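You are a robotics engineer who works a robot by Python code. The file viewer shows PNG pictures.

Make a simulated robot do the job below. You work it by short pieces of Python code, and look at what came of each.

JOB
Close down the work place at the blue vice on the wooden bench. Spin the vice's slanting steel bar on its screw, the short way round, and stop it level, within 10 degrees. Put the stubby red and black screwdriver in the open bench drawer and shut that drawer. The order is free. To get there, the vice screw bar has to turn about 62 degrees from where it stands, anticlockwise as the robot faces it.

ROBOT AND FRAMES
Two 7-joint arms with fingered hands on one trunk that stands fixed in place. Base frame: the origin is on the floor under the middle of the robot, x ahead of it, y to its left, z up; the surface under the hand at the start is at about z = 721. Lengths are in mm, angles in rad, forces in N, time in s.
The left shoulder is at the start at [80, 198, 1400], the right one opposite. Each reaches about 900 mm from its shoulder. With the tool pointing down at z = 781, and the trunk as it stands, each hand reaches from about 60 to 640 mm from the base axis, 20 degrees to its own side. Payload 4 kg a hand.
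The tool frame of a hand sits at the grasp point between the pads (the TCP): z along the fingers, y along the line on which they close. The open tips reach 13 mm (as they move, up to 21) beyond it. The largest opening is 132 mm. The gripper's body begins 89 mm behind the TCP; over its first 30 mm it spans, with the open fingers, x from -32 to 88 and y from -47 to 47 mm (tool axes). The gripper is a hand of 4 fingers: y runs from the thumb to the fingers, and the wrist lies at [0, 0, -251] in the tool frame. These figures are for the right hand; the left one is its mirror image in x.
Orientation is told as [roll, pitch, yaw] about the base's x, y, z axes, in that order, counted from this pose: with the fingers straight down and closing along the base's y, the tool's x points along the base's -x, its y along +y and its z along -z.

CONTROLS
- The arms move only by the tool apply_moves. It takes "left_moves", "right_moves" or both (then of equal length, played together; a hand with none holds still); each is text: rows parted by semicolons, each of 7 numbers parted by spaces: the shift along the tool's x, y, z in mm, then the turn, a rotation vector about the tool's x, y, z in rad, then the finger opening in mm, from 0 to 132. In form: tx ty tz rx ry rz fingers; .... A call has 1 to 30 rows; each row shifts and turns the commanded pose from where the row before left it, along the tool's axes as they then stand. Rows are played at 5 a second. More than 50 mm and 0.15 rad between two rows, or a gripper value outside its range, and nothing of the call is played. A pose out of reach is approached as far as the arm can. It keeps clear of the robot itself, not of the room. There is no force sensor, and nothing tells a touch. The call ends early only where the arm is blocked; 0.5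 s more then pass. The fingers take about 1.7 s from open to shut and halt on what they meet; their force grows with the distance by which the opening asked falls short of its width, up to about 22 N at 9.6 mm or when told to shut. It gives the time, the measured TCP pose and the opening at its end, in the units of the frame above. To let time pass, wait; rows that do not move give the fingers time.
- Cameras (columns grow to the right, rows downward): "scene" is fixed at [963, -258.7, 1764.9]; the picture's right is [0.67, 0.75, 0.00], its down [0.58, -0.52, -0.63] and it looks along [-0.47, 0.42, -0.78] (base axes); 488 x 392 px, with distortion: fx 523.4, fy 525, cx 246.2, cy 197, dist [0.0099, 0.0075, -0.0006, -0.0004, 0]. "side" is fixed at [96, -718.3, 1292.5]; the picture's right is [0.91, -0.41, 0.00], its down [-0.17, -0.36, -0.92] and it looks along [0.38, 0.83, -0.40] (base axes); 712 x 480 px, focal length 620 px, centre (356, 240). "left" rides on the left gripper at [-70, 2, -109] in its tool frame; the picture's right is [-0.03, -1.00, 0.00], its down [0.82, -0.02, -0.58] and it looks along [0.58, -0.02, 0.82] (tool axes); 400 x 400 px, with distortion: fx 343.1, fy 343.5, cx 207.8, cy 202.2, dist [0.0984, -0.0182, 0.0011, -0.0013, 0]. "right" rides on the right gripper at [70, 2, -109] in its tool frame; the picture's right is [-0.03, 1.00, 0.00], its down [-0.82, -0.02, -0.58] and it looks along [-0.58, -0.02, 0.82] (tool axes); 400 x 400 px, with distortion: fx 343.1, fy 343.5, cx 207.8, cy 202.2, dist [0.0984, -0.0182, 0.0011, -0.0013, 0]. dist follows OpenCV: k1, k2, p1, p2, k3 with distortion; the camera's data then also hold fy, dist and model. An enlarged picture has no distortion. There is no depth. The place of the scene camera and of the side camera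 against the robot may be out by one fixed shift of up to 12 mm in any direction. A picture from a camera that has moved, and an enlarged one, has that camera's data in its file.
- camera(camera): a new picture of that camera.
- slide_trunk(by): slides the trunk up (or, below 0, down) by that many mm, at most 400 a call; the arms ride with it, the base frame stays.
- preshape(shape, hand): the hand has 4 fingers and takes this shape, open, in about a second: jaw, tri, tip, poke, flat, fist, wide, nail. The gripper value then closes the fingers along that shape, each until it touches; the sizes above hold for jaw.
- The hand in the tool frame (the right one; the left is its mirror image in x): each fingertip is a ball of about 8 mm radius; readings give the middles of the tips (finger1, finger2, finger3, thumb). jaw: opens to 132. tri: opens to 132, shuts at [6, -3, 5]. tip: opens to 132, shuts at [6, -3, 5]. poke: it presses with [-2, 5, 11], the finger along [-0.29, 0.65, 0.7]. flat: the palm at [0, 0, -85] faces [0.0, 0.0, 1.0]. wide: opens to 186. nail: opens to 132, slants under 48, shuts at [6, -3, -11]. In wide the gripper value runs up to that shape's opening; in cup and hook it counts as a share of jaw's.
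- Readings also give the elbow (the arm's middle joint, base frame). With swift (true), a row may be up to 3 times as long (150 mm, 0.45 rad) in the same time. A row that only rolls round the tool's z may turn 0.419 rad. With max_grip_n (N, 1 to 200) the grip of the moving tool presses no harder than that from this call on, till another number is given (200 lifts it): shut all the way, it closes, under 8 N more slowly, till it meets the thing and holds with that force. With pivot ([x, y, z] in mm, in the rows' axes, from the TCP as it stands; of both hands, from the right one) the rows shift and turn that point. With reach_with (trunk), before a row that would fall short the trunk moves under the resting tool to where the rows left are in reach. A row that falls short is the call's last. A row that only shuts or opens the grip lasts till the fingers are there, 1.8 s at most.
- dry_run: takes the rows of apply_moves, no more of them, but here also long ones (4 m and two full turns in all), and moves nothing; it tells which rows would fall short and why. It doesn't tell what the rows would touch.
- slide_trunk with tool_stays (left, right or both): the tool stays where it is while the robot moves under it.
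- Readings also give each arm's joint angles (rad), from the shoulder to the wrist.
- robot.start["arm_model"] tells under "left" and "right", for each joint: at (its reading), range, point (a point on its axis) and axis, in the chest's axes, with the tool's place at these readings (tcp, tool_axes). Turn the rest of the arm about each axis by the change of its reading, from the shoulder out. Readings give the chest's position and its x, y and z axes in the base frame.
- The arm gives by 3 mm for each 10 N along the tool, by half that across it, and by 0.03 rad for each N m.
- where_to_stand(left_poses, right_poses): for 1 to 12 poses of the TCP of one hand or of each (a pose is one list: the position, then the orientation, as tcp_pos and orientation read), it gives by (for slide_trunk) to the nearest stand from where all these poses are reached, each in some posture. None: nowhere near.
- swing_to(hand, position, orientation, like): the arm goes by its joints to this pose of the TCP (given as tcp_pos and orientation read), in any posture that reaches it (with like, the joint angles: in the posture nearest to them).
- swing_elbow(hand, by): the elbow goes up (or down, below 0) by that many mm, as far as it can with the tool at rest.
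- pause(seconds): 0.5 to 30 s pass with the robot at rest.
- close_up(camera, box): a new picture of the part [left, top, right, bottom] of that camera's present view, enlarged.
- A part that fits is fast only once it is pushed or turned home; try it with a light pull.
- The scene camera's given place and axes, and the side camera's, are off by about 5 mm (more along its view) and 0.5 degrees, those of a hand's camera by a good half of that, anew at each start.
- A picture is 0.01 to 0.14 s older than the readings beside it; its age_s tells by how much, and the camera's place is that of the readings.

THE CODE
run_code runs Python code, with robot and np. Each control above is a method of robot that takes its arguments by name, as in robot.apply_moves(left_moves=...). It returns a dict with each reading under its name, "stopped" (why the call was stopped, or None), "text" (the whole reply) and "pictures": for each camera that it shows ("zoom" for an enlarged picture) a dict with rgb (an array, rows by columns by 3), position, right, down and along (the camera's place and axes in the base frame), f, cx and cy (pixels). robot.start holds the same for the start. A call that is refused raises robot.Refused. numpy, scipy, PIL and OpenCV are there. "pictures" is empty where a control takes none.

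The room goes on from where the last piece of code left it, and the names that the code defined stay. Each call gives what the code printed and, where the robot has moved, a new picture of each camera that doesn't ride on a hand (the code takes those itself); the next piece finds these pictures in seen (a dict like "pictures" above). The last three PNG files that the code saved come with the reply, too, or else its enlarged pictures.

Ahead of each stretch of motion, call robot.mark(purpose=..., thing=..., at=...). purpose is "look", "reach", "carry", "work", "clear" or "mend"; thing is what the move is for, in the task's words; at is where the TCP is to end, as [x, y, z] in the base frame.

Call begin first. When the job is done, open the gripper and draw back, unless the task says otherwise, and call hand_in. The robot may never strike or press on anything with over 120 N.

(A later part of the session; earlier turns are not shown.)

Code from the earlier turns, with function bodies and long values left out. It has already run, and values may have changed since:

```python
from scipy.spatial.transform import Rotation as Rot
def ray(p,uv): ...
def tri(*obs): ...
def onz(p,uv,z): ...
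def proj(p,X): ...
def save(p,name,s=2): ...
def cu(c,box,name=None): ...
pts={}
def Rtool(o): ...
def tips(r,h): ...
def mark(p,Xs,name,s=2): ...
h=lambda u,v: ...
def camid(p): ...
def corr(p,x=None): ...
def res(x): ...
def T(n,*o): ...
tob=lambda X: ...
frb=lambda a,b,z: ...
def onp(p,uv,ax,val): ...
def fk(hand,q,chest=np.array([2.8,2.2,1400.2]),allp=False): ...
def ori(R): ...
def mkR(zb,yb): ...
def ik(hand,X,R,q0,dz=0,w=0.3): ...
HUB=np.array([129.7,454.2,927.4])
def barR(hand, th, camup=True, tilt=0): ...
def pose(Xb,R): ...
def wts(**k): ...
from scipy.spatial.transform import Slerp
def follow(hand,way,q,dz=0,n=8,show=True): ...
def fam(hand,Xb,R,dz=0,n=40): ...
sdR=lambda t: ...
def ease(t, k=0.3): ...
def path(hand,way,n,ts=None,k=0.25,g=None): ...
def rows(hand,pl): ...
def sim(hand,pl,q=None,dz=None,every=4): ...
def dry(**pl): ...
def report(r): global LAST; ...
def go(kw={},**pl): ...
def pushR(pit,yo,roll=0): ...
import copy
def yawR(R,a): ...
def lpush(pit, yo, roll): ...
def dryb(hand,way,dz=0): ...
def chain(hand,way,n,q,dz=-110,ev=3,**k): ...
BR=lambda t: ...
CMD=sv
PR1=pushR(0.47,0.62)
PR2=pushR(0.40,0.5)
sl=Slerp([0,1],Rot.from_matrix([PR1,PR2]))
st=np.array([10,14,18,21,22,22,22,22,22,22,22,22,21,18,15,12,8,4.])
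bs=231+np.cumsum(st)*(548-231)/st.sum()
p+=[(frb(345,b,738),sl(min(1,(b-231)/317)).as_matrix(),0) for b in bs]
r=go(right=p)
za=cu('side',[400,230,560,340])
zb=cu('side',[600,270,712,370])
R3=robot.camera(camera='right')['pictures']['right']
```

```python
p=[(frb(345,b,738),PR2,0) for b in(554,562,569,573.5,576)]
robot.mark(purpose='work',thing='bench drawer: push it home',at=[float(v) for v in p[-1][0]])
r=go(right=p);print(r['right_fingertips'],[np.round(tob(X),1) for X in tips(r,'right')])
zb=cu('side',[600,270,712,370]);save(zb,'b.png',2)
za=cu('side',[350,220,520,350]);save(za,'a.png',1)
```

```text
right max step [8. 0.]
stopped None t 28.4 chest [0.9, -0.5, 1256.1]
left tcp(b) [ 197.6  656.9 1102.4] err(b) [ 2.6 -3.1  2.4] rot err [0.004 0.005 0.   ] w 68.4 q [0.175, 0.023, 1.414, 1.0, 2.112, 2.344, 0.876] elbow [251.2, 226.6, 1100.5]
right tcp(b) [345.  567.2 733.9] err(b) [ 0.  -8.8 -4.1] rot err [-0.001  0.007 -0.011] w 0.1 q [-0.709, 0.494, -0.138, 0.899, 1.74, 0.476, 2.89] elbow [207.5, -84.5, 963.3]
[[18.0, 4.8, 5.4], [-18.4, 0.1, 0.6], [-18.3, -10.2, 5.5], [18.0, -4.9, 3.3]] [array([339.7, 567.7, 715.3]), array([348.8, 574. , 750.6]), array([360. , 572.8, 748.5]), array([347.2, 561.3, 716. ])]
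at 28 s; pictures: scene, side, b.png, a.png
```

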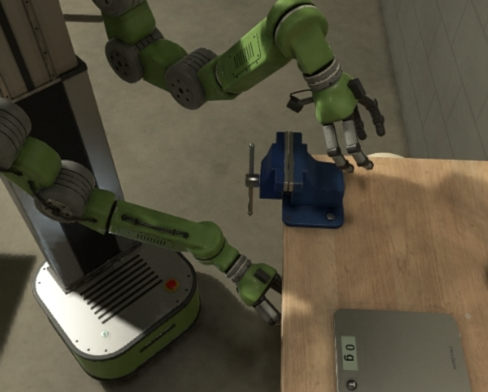

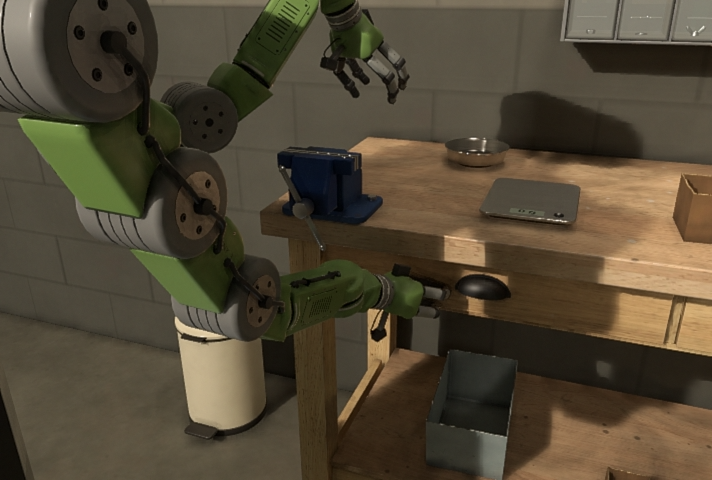

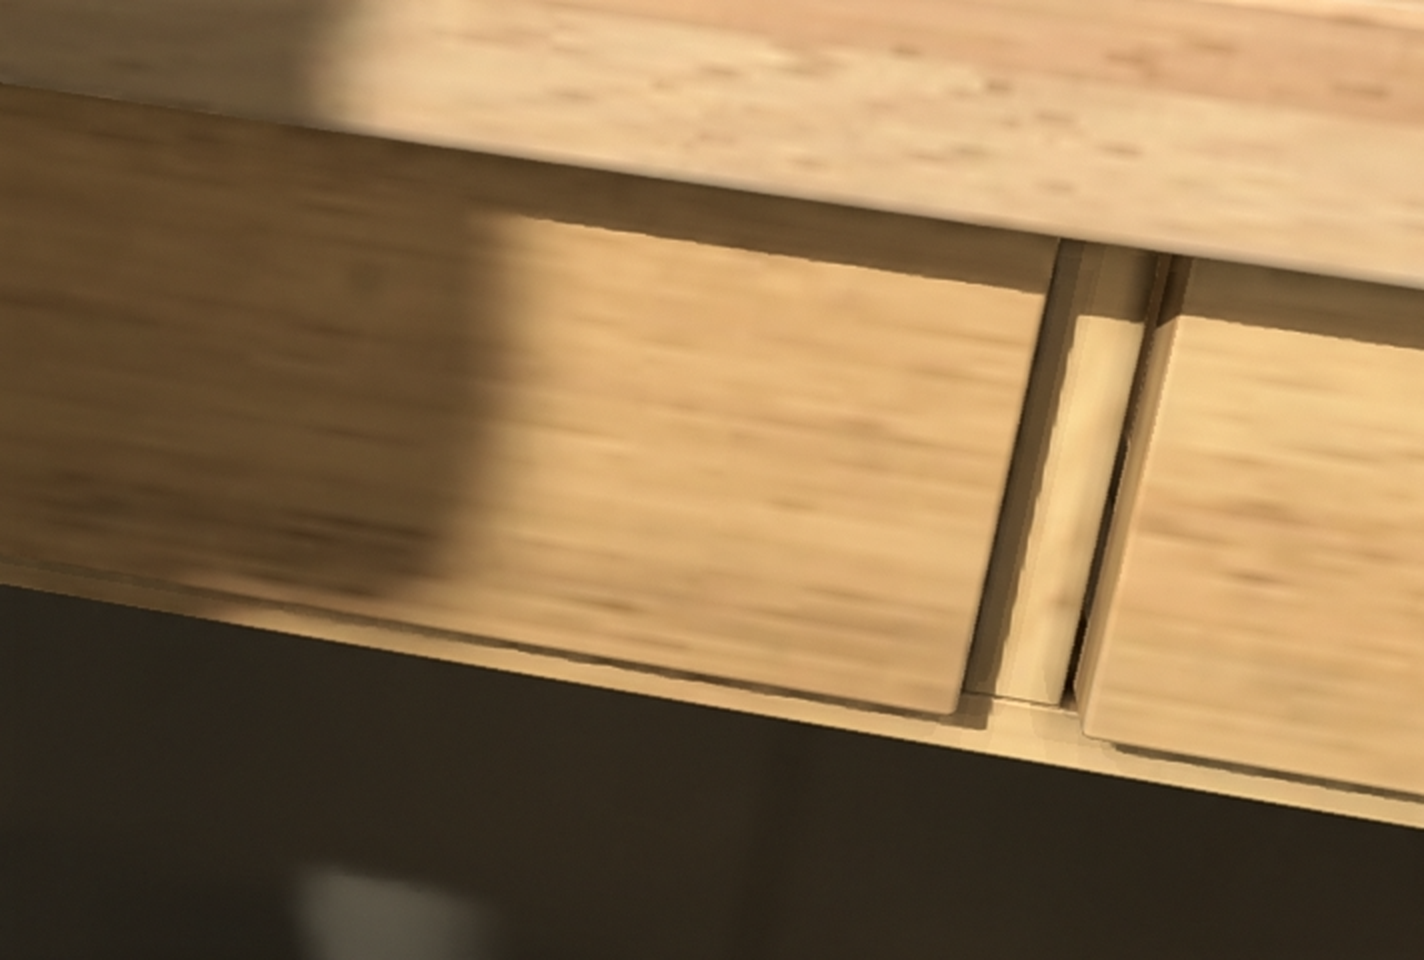

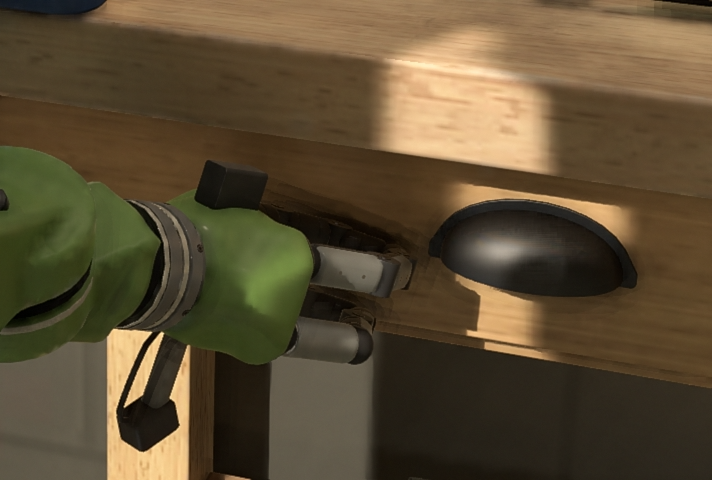

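```python
print('ours',onp(zb,h(953,714),2,709))
TH0=117.8
def barP(th,b,r=45,hub=None):
    hub=HUB if hub is None else hub
    return np.array([hub[0]-r*np.cos(np.radians(th)),b,hub[2]-r*np.sin(np.radians(th))])
m=Slerp([0,1],Rot.from_matrix([PR2,BR(TH0)]))([0.1,0.6]).as_matrix()
p=path('right',[([318,478,757],m[0],8),([220,392,830],m[1],35),(barP(TH0,402),BR(TH0),48)],17)
print([np.round(tob(x[0])).astype(int).tolist() for x in p]);q=sim('right',p,every=3)
ex=[(frb(*barP(TH0,451)),BR(TH0),48)]+[(frb(*barP(t,451)),BR(t),0) for t in(135,150,165,180,188)]+[(frb(*barP(180,370)),BR(180),50)]
sim('right',ex,q,every=1);dry(right=p+ex)
```

```text
ours [740.974 580.832 709.   ]
[[344, 573, 738], [343, 563, 740], [340, 547, 742], [335, 525, 745], [327, 499, 751], [316, 474, 758], [301, 451, 769], [284, 431, 782], [265, 414, 796], [244, 401, 811], [224, 393, 827], [204, 390, 843], [185, 392, 858], [170, 396, 871], [159, 399, 880], [153, 401, 886], [151, 402, 888]]
2 [340. 547. 742.] e 0.0 dq 0.10 [-0.71  0.36 -0.09  1.05  1.86  0.48  2.73] [[186, -106, 946], [251, -51, 887], [404, 80, 837]]
5 [316. 474. 758.] e 0.0 dq 0.11 [-0.74  0.03 -0.    1.4   1.97  0.51  2.53] [[115, -165, 921], [183, -103, 872], [335, 36, 844]]
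8 [265. 414. 796.] e 0.0 dq 0.08 [-0.83 -0.21  0.01  1.67  1.81  0.46  2.58] [[57, -222, 919], [120, -152, 874], [259, 1, 853]]
11 [204. 390. 843.] e 0.0 dq 0.07 [-0.94 -0.32 -0.01  1.83  1.57  0.37  2.67] [[37, -255, 925], [93, -179, 882], [216, -12, 867]]
14 [159. 399. 880.] e 0.0 dq 0.04 [-0.98 -0.32  0.    1.87  1.5   0.25  2.64] [[41, -254, 925], [96, -174, 887], [212, -2, 884]]
16 [151. 402. 888.] e 0.0 dq 0.01 [-0.98 -0.31  0.01  1.87  1.5   0.22  2.62] [[43, -252, 924], [97, -172, 888], [213, 1, 887]]
0 [151. 451. 888.] e 0.0 dq 0.16 [-0.95 -0.2   0.07  1.71  1.6   0.18  2.53] [[69, -212, 920], [126, -133, 885], [248, 35, 887]]
1 [162. 451. 896.] e 0.1 dq 0.30 [-0.91 -0.33  0.31  1.6   1.63  0.14  2.23] [[67, -213, 928], [128, -136, 893], [255, 28, 895]]
2 [169. 451. 905.] e 0.1 dq 0.22 [-0.88 -0.44  0.53  1.49  1.58  0.11  2.03] [[66, -213, 939], [129, -138, 904], [260, 23, 905]]
3 [173. 451. 916.] e 0.0 dq 0.19 [-0.87 -0.54  0.72  1.39  1.51  0.09  1.85] [[66, -213, 953], [129, -139, 916], [264, 19, 916]]
4 [175. 451. 927.] e 0.0 dq 0.17 [-0.86 -0.63  0.89  1.3   1.41  0.08  1.69] [[66, -213, 966], [129, -139, 929], [265, 18, 927]]
5 [174. 451. 934.] e 0.0 dq 0.09 [-0.86 -0.67  0.97  1.26  1.36  0.09  1.6 ] [[66, -213, 974], [129, -139, 937], [264, 19, 934]]
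6 [175. 370. 927.] e 0.1 dq 0.38 [-0.89 -0.82  0.73  1.64  1.34  0.12  1.75] [[16, -276, 970], [77, -200, 932], [208, -39, 927]]
right max step [81.243  0.3  ]
every row is in reach
right fingertips at the last pose, as now bent (base frame): [[401.0, 129.0, 922.0], [372.0, 152.0, 928.0], [376.0, 155.0, 937.0], [400.0, 129.0, 931.0]]
at 28 s; pictures: scene, side
```

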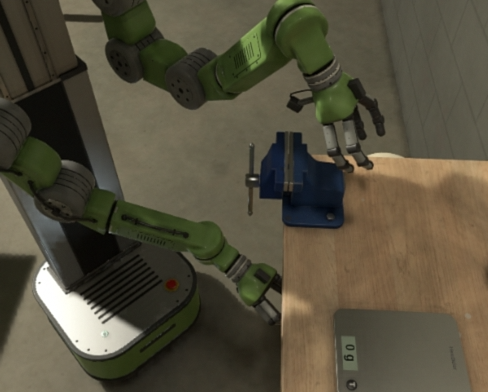

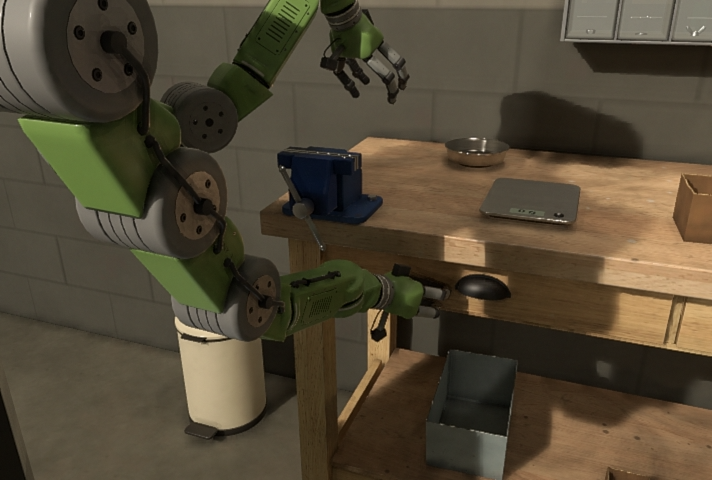

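```python
def BR(th,yo=0.11):
    z=np.array([np.sin(yo),np.cos(yo),0]);x=-np.array([np.cos(np.radians(th)),0,np.sin(np.radians(th))]);return mkR(z,np.cross(z,x))
m=Slerp([0,1],Rot.from_matrix([PR2,BR(TH0)]))([0.1,0.6]).as_matrix()
p=path('right',[([318,478,757],m[0],8),([218,392,830],m[1],35),(barP(TH0,402)-[5,0,0],BR(TH0),48)],17)
q=sim('right',p,every=3)
ex=[(frb(*barP(TH0,451)),BR(TH0),48)]+[(frb(*barP(t,451)),BR(t),0) for t in(135,150,165,180,188)]+[(frb(*barP(180,370)),BR(180),50)]
sim('right',ex,q,every=1);dry(right=p+ex)
```

```text
2 [340. 548. 742.] e 0.0 dq 0.09 [-0.71  0.36 -0.09  1.05  1.86  0.48  2.74] [[186, -105, 947], [252, -50, 888], [404, 81, 837]]
5 [317. 476. 758.] e 0.0 dq 0.11 [-0.74  0.05 -0.    1.39  1.96  0.54  2.54] [[118, -162, 921], [185, -100, 872], [336, 40, 844]]
8 [268. 416. 792.] e 0.0 dq 0.08 [-0.86 -0.19  0.01  1.66  1.79  0.55  2.58] [[63, -217, 919], [124, -146, 874], [259, 11, 854]]
11 [206. 391. 839.] e 0.0 dq 0.07 [-1.02 -0.3   0.    1.8   1.54  0.56  2.62] [[47, -251, 924], [97, -170, 881], [206, 6, 867]]
14 [156. 399. 880.] e 0.0 dq 0.02 [-1.1  -0.3   0.02  1.83  1.46  0.51  2.55] [[53, -250, 923], [97, -164, 886], [192, 21, 884]]
16 [146. 402. 888.] e 0.0 dq 0.01 [-1.11 -0.29  0.03  1.84  1.45  0.5   2.53] [[54, -248, 923], [98, -161, 887], [191, 25, 887]]
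0 [151. 451. 888.] e 0.0 dq 0.13 [-1.04 -0.16  0.04  1.71  1.51  0.42  2.51] [[74, -207, 918], [124, -123, 884], [229, 56, 887]]
1 [162. 451. 896.] e 0.1 dq 0.35 [-1.   -0.22  0.12  1.7   1.58  0.38  2.16] [[72, -210, 921], [125, -127, 888], [237, 48, 895]]
2 [169. 451. 905.] e 0.1 dq 0.33 [-0.98 -0.28  0.23  1.67  1.65  0.35  1.83] [[70, -211, 924], [126, -129, 894], [242, 43, 905]]
3 [173. 451. 916.] e 0.1 dq 0.32 [-0.96 -0.35  0.37  1.62  1.72  0.34  1.51] [[70, -212, 930], [127, -130, 901], [245, 40, 916]]
4 [175. 451. 927.] e 0.0 dq 0.30 [-0.96 -0.43  0.52  1.56  1.76  0.33  1.2 ] [[69, -212, 939], [127, -130, 911], [246, 39, 927]]
5 [174. 451. 934.] e 0.0 dq 0.15 [-0.96 -0.47  0.6   1.52  1.77  0.34  1.05] [[69, -212, 944], [127, -130, 916], [246, 39, 934]]
6 [175. 370. 927.] e 0.0 dq 0.29 [-1.02 -0.64  0.45  1.81  1.6   0.4   1.33] [[29, -280, 949], [81, -195, 918], [189, -18, 927]]
right max step [81.243  0.3  ]
every row is in reach
right fingertips at the last pose, as now bent (base frame): [[400.0, 128.0, 922.0], [374.0, 153.0, 928.0], [378.0, 156.0, 937.0], [399.0, 127.0, 931.0]]
at 28 s; pictures: scene, side
```

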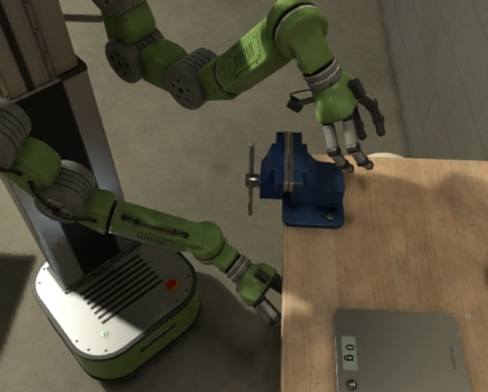

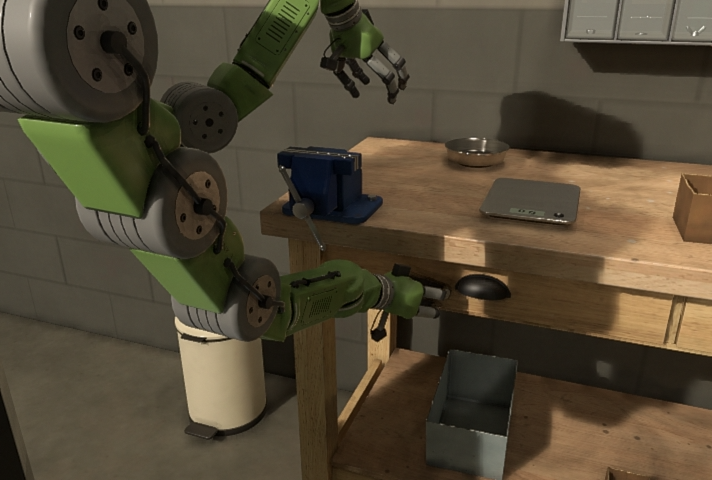

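```python
robot.mark(purpose='reach',thing="vice's steel bar",at=[float(v) for v in p[-1][0]])
r=go(right=p);print(r['right_fingertips'])
R4=robot.camera(camera='right')['pictures']['right']
t4=tips(r,'right')
mark(R4,[pts['top'],pts['bot'],pts['hubfront']]+list(t4),'r.png')
za=cu('scene',[190,120,310,260]);mark(corr(za),list(t4),'a.png')
zb=cu('side',[230,140,370,280]);mark(corr(zb),list(t4),'b.png')
```

```text
right max step [28.63  0.09]
stopped None t 32.3 chest [0.9, 0.8, 1254.4]
left tcp(b) [ 195.8  659.1 1100.8] err(b) [ 0.8 -0.9  0.8] rot err [0.    0.007 0.003] w 68.4 q [0.175, 0.023, 1.412, 1.0, 2.112, 2.344, 0.874] elbow [251.2, 226.6, 1100.5]
right tcp(b) [145.4 401.7 887.1] err(b) [-0.3 -0.3 -0.5] rot err [-0.003  0.001 -0.006] w 47.8 q [-1.121, -0.307, 0.056, 1.826, 1.449, 0.518, 2.517] elbow [58.4, -248.0, 926.2]
[[18.4, 32.5, 4.3], [-18.3, 31.7, 5.9], [-17.6, -31.6, 4.8], [17.8, -32.2, 5.2]]
at 32 s; pictures: scene, side, r.png, a.png, b.png
```

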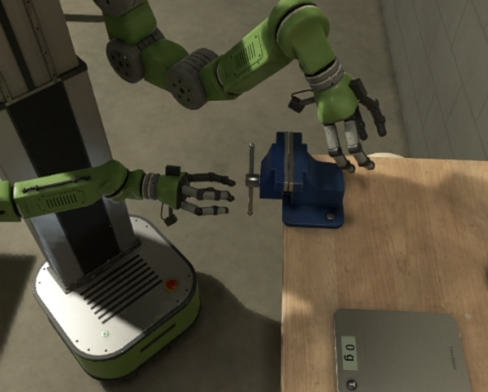

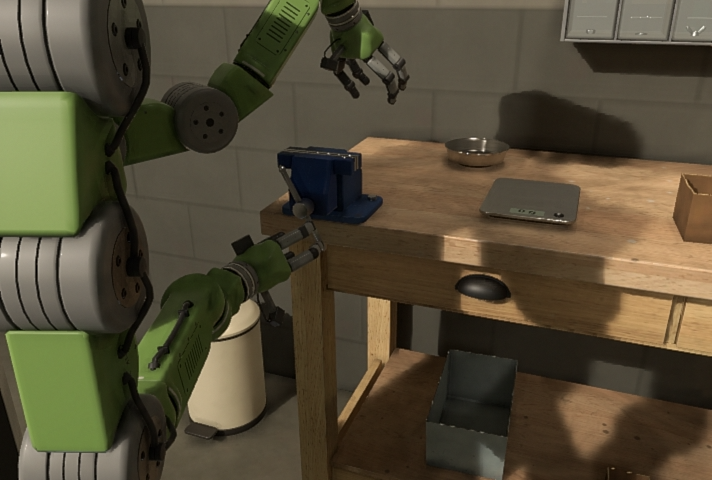

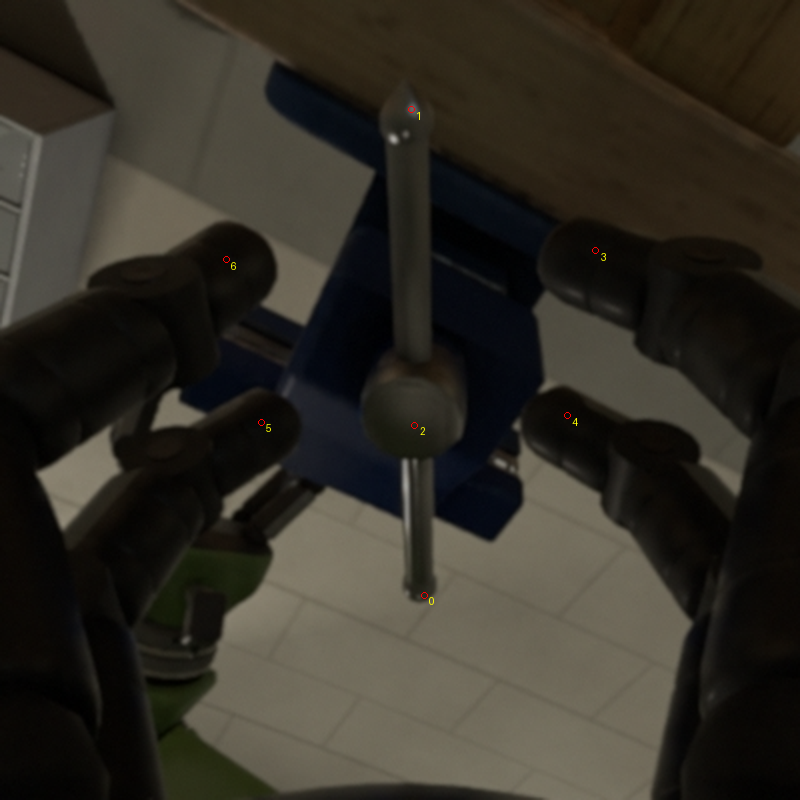

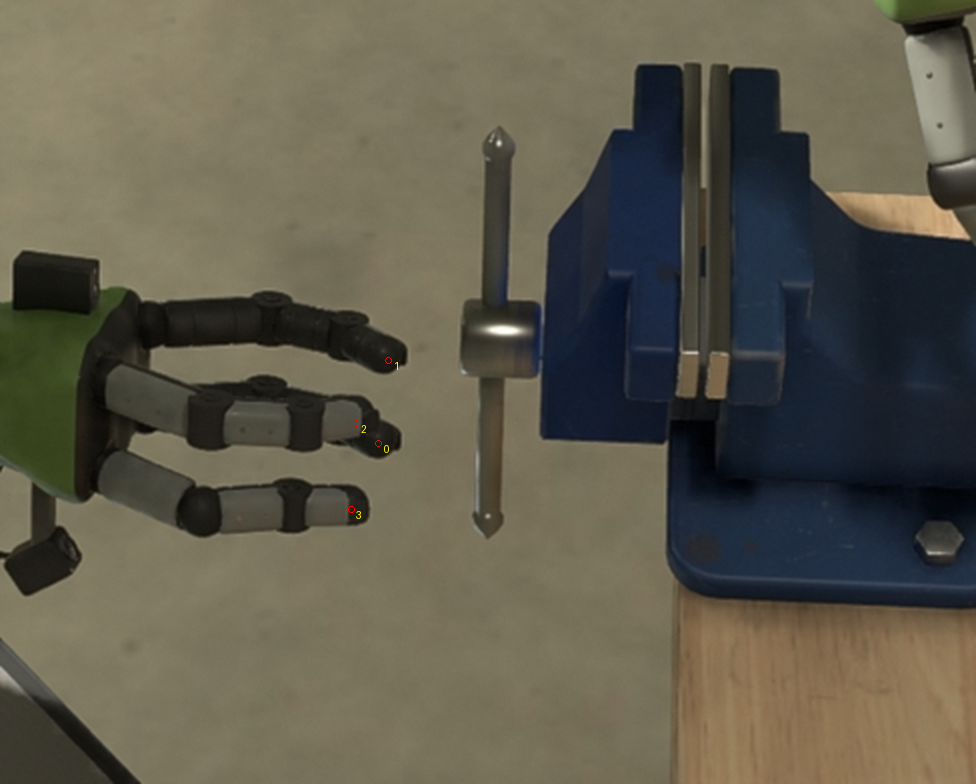

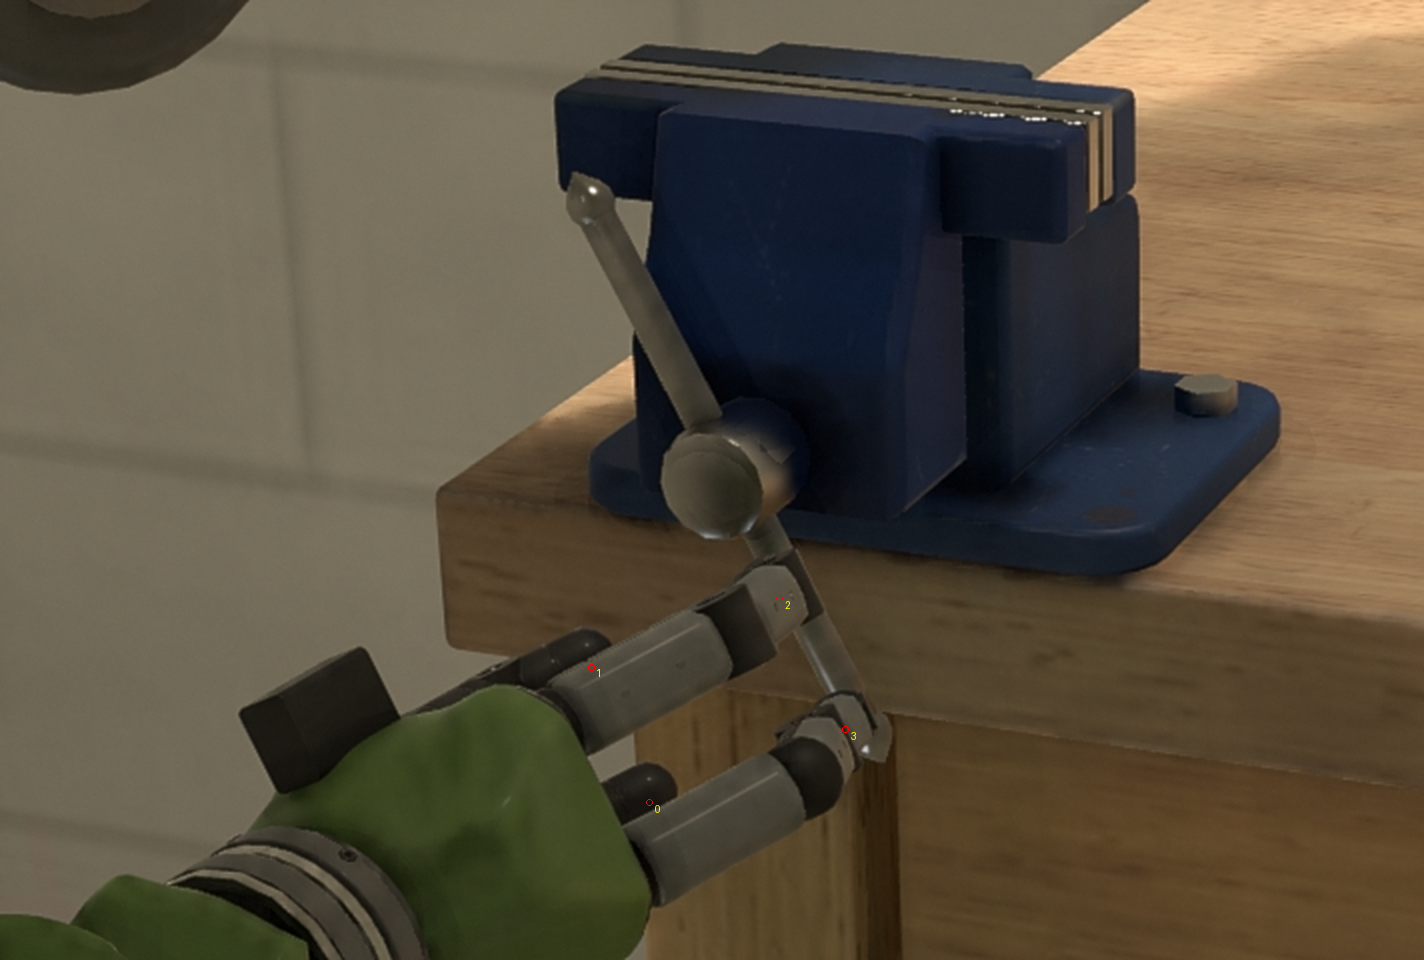

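```python
def sh(uv,d):return h(uv[0]-d[0],uv[1]-d[1])
dS,dD,dH=(0,-6.5),(-3,-12),(-2,9)
tp=tob(T('top2',(za,sh((498,146),dS)),(zb,sh((590,199),dD)),(R4,sh((420,586),dH))))
bt=tob(T('bot2',(za,sh((487,518),dS)),(zb,sh((870,738),dD)),(R4,sh((407,117),dH))))
hf=tob(T('hf2',(za,sh((463,337),dS)),(zb,sh((712,486),dD)),(R4,sh((412,417),dH))))
print(tp,bt,hf,(tp+bt)/2,np.degrees(np.arctan2(tp[2]-bt[2],tp[0]-bt[0])))
```

```text
top2 [388.878 255.258 991.783] [1.7, 0.9, 2.4]
bot2 [437.382 204.033 858.208] [0.5, 1.2, 0.9]
hf2 [405.488 221.978 924.152] [1.2, 0.7, 1.8]
[ 95.906 455.175 991.783] [166.418 453.031 858.208] [131.147 443.277 924.152] [131.162 454.103 924.995] 117.82872863908337
at 32 s; pictures: none, as the robot has not moved
```

```python
HUB=np.array([130.8,454.1,925.3])
p=path('right',[(barP(TH0,450.5),BR(TH0),34)],6);p.append((p[-1][0],p[-1][1],0))
robot.mark(purpose='reach',thing="vice's steel bar",at=[float(v) for v in p[-1][0]])
r=go(dict(max_grip_n=20),right=p);print(r['right_fingertips'],[np.round(tob(X),1) for X in tips(r,'right')])
R5=robot.camera(camera='right')['pictures']['right'];save(R5,'r.png')
za=cu('scene',[205,130,295,230]);save(za,'a.png')
```

```text
right max step [10.873  0.   ]
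stopped None t 35.6 chest [3.7, 1.8, 1255.4]
left tcp(b) [ 195.9  659.5 1100.3] err(b) [ 0.9 -0.5  0.3] rot err [0.001 0.006 0.004] w 68.4 q [0.175, 0.021, 1.414, 1.002, 2.11, 2.344, 0.874] elbow [251.2, 226.6, 1100.5]
right tcp(b) [152.2 452.7 884.7] err(b) [ 0.5  2.2 -0.8] rot err [-0.001  0.001 -0.001] w 4.3 q [-1.038, -0.171, 0.059, 1.695, 1.491, 0.417, 2.527] elbow [74.8, -208.1, 919.0]
[[18.2, 8.8, 4.7], [-17.7, 7.9, 5.1], [-17.8, -9.8, 4.3], [17.4, -9.9, 4.7]] [array([153.4, 457.3, 864.5]), array([137.7, 459.5, 896.7]), array([153.2, 457. , 905. ]), array([169.5, 455.5, 873.9])]
at 36 s; pictures: scene, side, r.png, a.png
```

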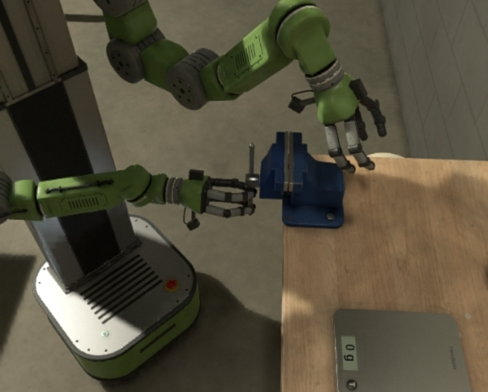

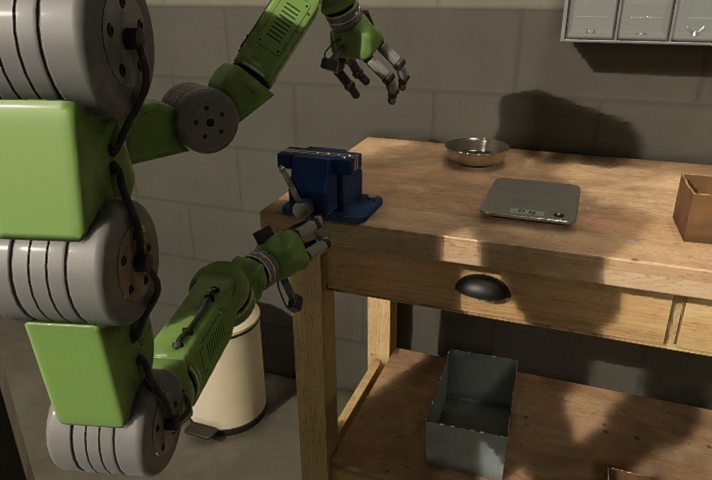

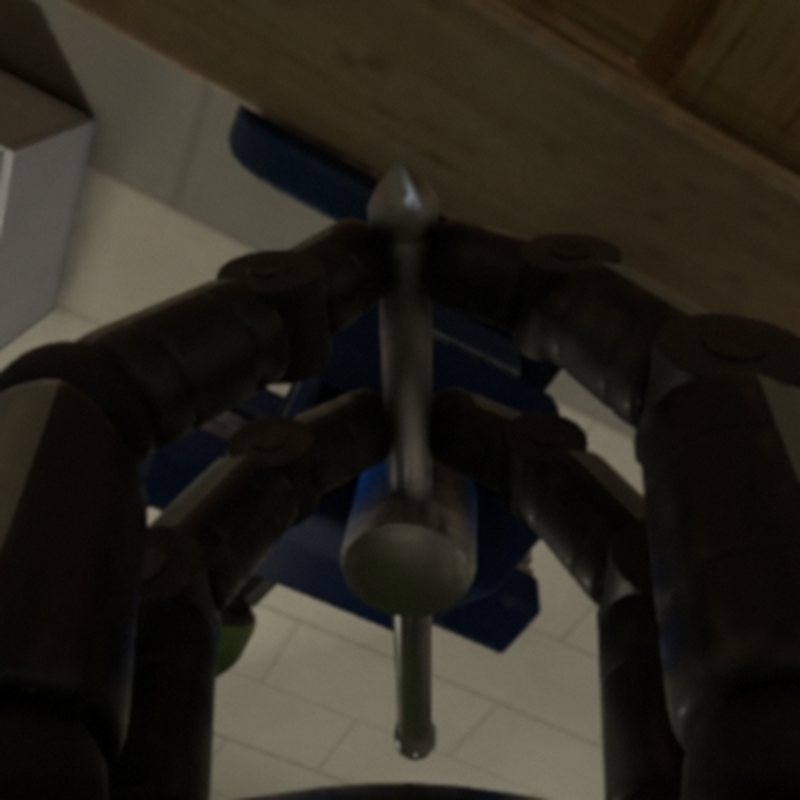

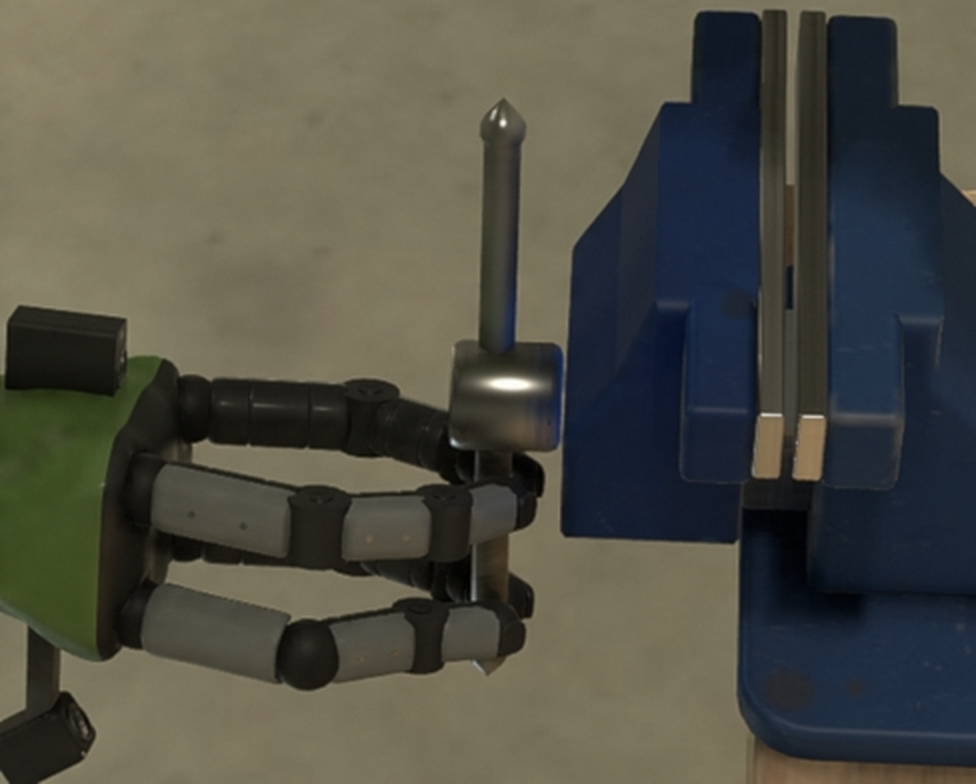

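```python
s_=ease(np.arange(1,15)/14,0.25)
p=[(frb(*barP(t,450.5)),BR(t),0) for t in TH0+(180-TH0)*s_]
robot.mark(purpose='work',thing="vice's steel bar: turn it level",at=[float(v) for v in p[-1][0]])
r=go(right=p);print(r['right_fingertips'],[np.round(tob(X),1) for X in tips(r,'right')])
R6=robot.camera(camera='right')['pictures']['right'];save(R6,'r.png')
za=cu('scene',[205,130,295,230]);save(za,'a.png')
zb=cu('side',[240,150,380,260]);save(zb,'b.png')
```

```text
right max step [4.65  0.104]
stopped None t 38.9 chest [3.4, 1.6, 1254.9]
left tcp(b) [ 196.3  661.2 1099.6] err(b) [ 1.3  1.2 -0.4] rot err [0.001 0.006 0.004] w 68.4 q [0.175, 0.017, 1.417, 1.004, 2.108, 2.347, 0.873] elbow [251.2, 226.6, 1100.5]
right tcp(b) [176.4 454.5 924.1] err(b) [ 0.6  4.  -1.2] rot err [0.002 0.007 0.001] w 4.3 q [-0.955, -0.41, 0.487, 1.574, 1.749, 0.328, 1.22] elbow [69.4, -212.5, 935.4]
[[17.8, 10.8, 5.0], [-17.8, 8.2, 4.2], [-18.1, -9.3, 4.3], [18.8, -8.0, 4.6]] [array([194.6, 457.5, 913.2]), array([159.1, 460.6, 916. ]), array([159. , 460.7, 933.5]), array([195.7, 457. , 932. ])]
at 39 s; pictures: scene, side, r.png, a.png, b.png
```

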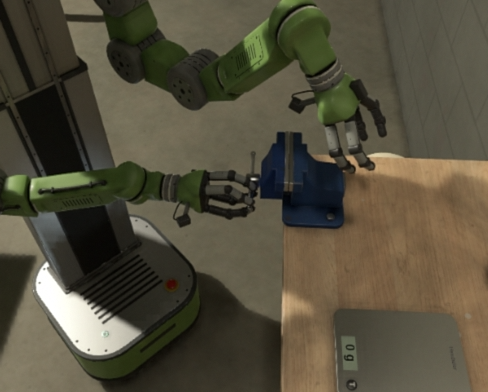

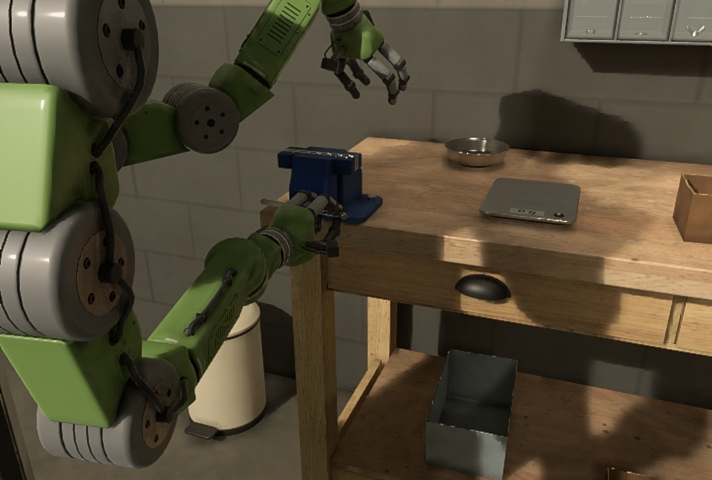

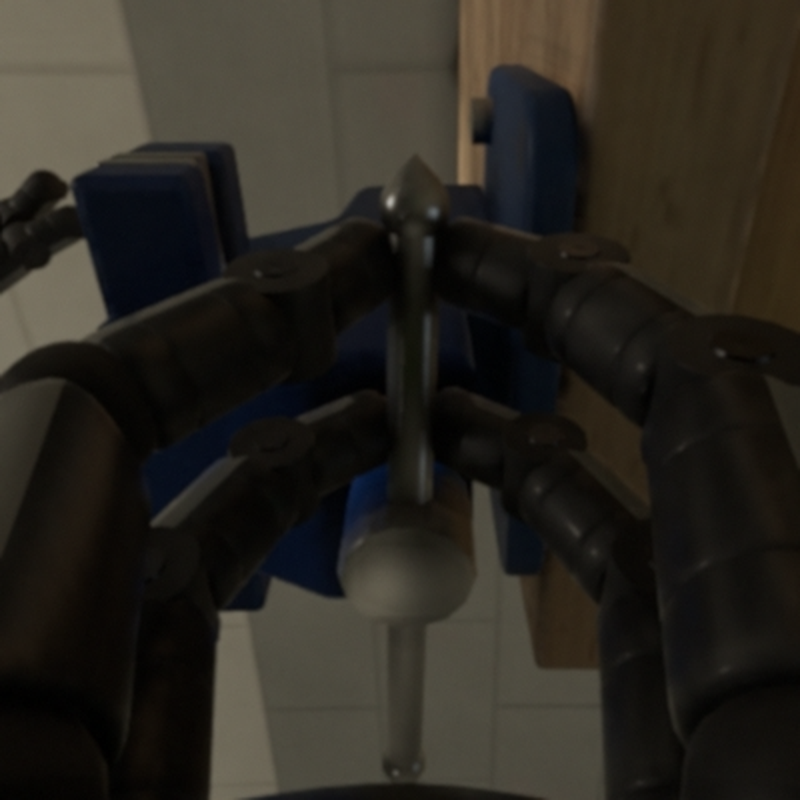

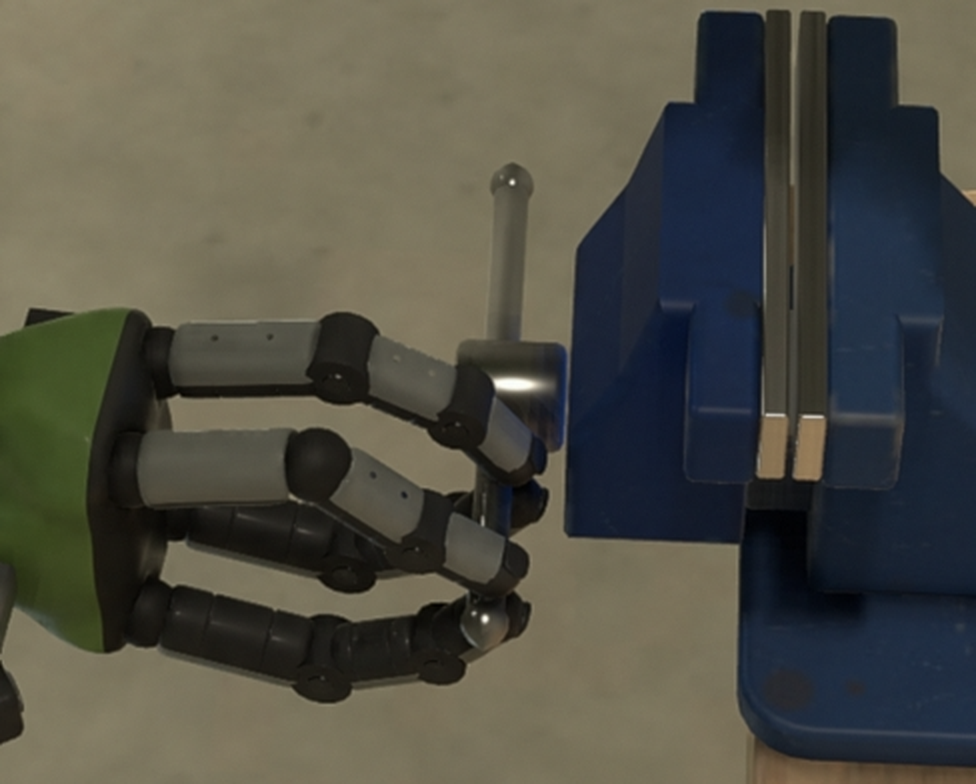

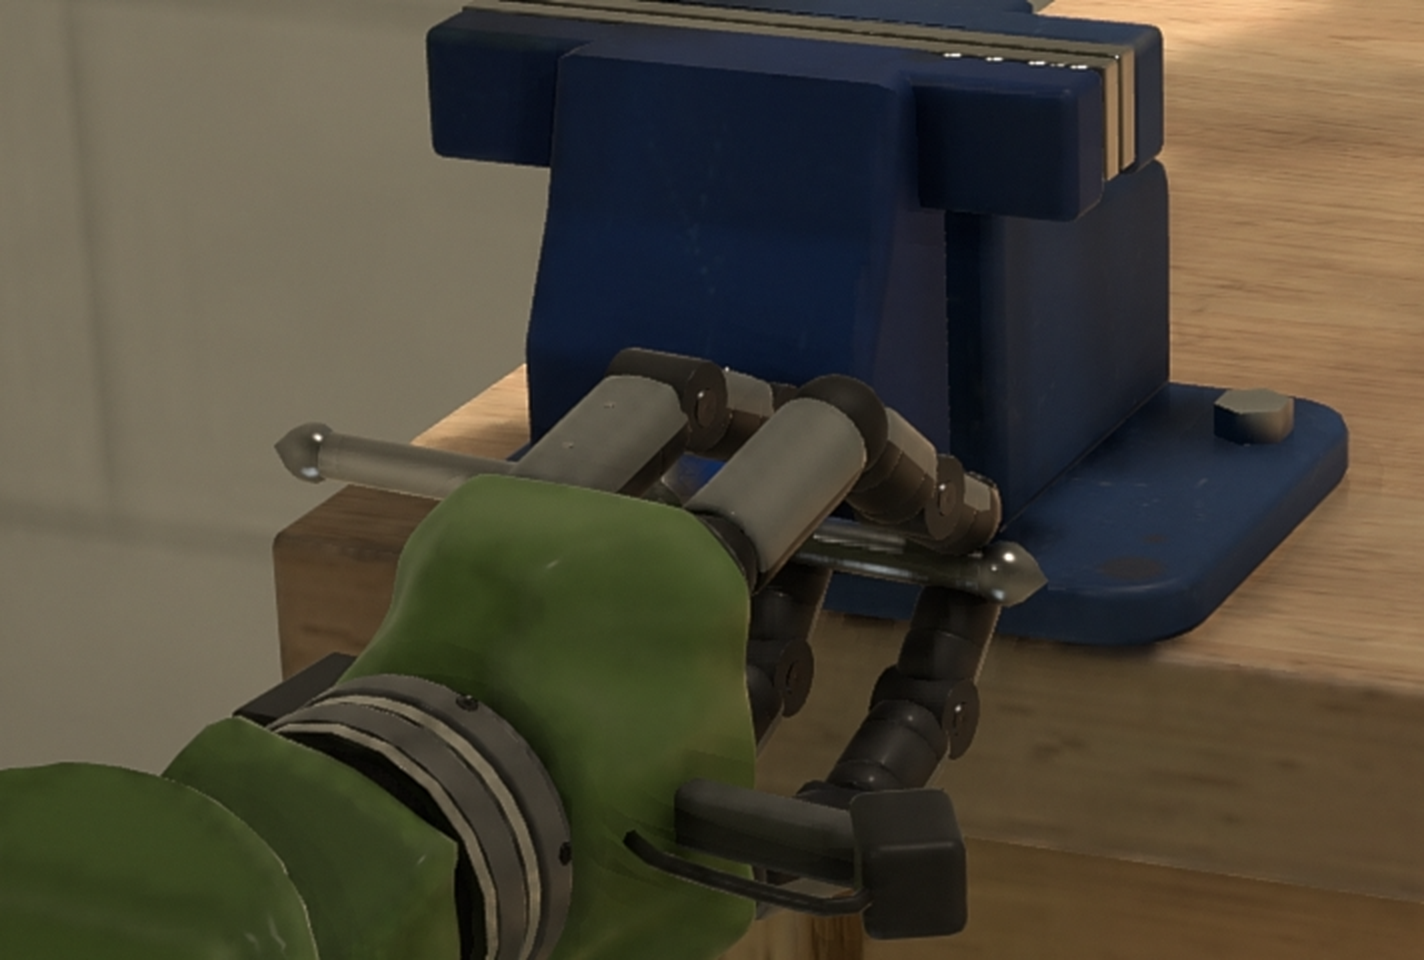

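```python
a_=tob(T('L',(za,h(512,184)),(zb,h(306,452))));b_=tob(T('R',(za,h(484,624)),(zb,h(1008,573))))
print(a_,b_,'deg from level',np.degrees(np.arctan2(b_[2]-a_[2],b_[0]-a_[0])))
a_=onp(zb,h(306,452),1,455);b_=onp(zb,h(1008,573),1,455);print(np.degrees(np.arctan2(b_[2]-a_[2],b_[0]-a_[0])))
X1=CMD['right'][0];Rr=CMD['right'][1]
sv=copy.deepcopy(CMD);CMD['right'][2]=44
p1=path('right',[([182,345,925],BR(180,0.2),60)],8);CMD=sv
p=[(X1,Rr,44)]+p1;sim('right',p,every=3);dry(right=p)
```

```text
L [359.031 284.754 931.073] [0.3, 0.3]
R [466.505 177.31  924.524] [0.2, 0.2]
[ 53.944 455.059 931.073] [205.913 454.605 924.524] deg from level -2.4674308315255007
-2.646638104373304
2 [177. 433. 925.] e 0.0 dq 0.04 [-0.97 -0.46  0.48  1.63  1.71  0.37  1.23] [[60, -226, 938], [116, -144, 909], [233, 28, 925]]
5 [180. 380. 925.] e 0.0 dq 0.05 [-1.05 -0.58  0.42  1.79  1.57  0.51  1.31] [[39, -269, 943], [88, -183, 913], [191, -3, 925]]
8 [182. 345. 925.] e 0.0 dq 0.02 [-1.12 -0.66  0.39  1.88  1.47  0.62  1.35] [[31, -299, 951], [74, -210, 918], [163, -23, 925]]
right max step [17.614  0.015]
every row is in reach
right fingertips at the last pose, as now bent (base frame): [[386.0, 104.0, 913.0], [365.0, 133.0, 917.0], [365.0, 133.0, 934.0], [387.0, 103.0, 932.0]]
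at 39 s; pictures: scene, side
```

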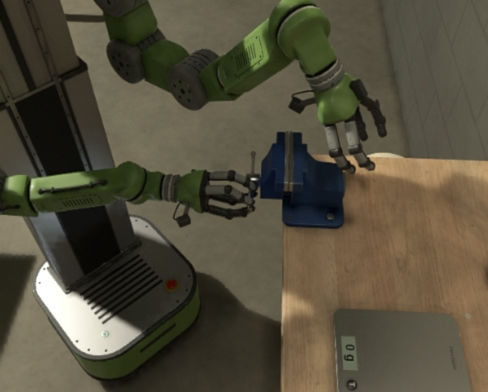

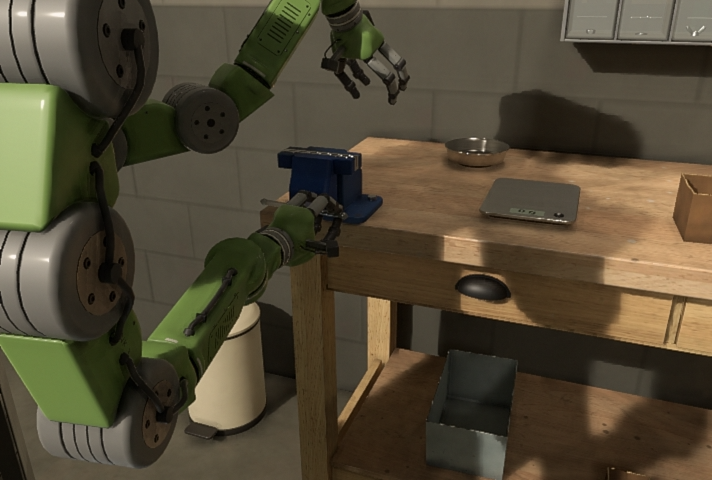

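```python
robot.mark(purpose='clear',thing="vice's steel bar",at=[float(v) for v in p[-1][0]])
r=go(right=p)
za=cu('scene',[205,130,295,230]);save(za,'a.png')
zb=cu('side',[240,150,380,260]);save(zb,'b.png')
zc=cu('side',[600,270,712,370]);save(zc,'c.png')
```

```text
right max step [17.614  0.015]
stopped None t 42.1 chest [1.9, 0.6, 1255.9]
left tcp(b) [ 197.6  658.8 1099.4] err(b) [ 2.6 -1.2 -0.6] rot err [0.001 0.006 0.001] w 68.4 q [0.173, 0.023, 1.412, 1.0, 2.11, 2.344, 0.876] elbow [254.4, 226.3, 1100.4]
right tcp(b) [180.1 345.2 924.5] err(b) [-1.9  0.2 -0.5] rot err [0.001 0.004 0.006] w 59.2 q [-1.131, -0.658, 0.38, 1.881, 1.459, 0.627, 1.354] elbow [31.2, -301.8, 950.9]
at 42 s; pictures: scene, side, a.png, b.png, c.png
```

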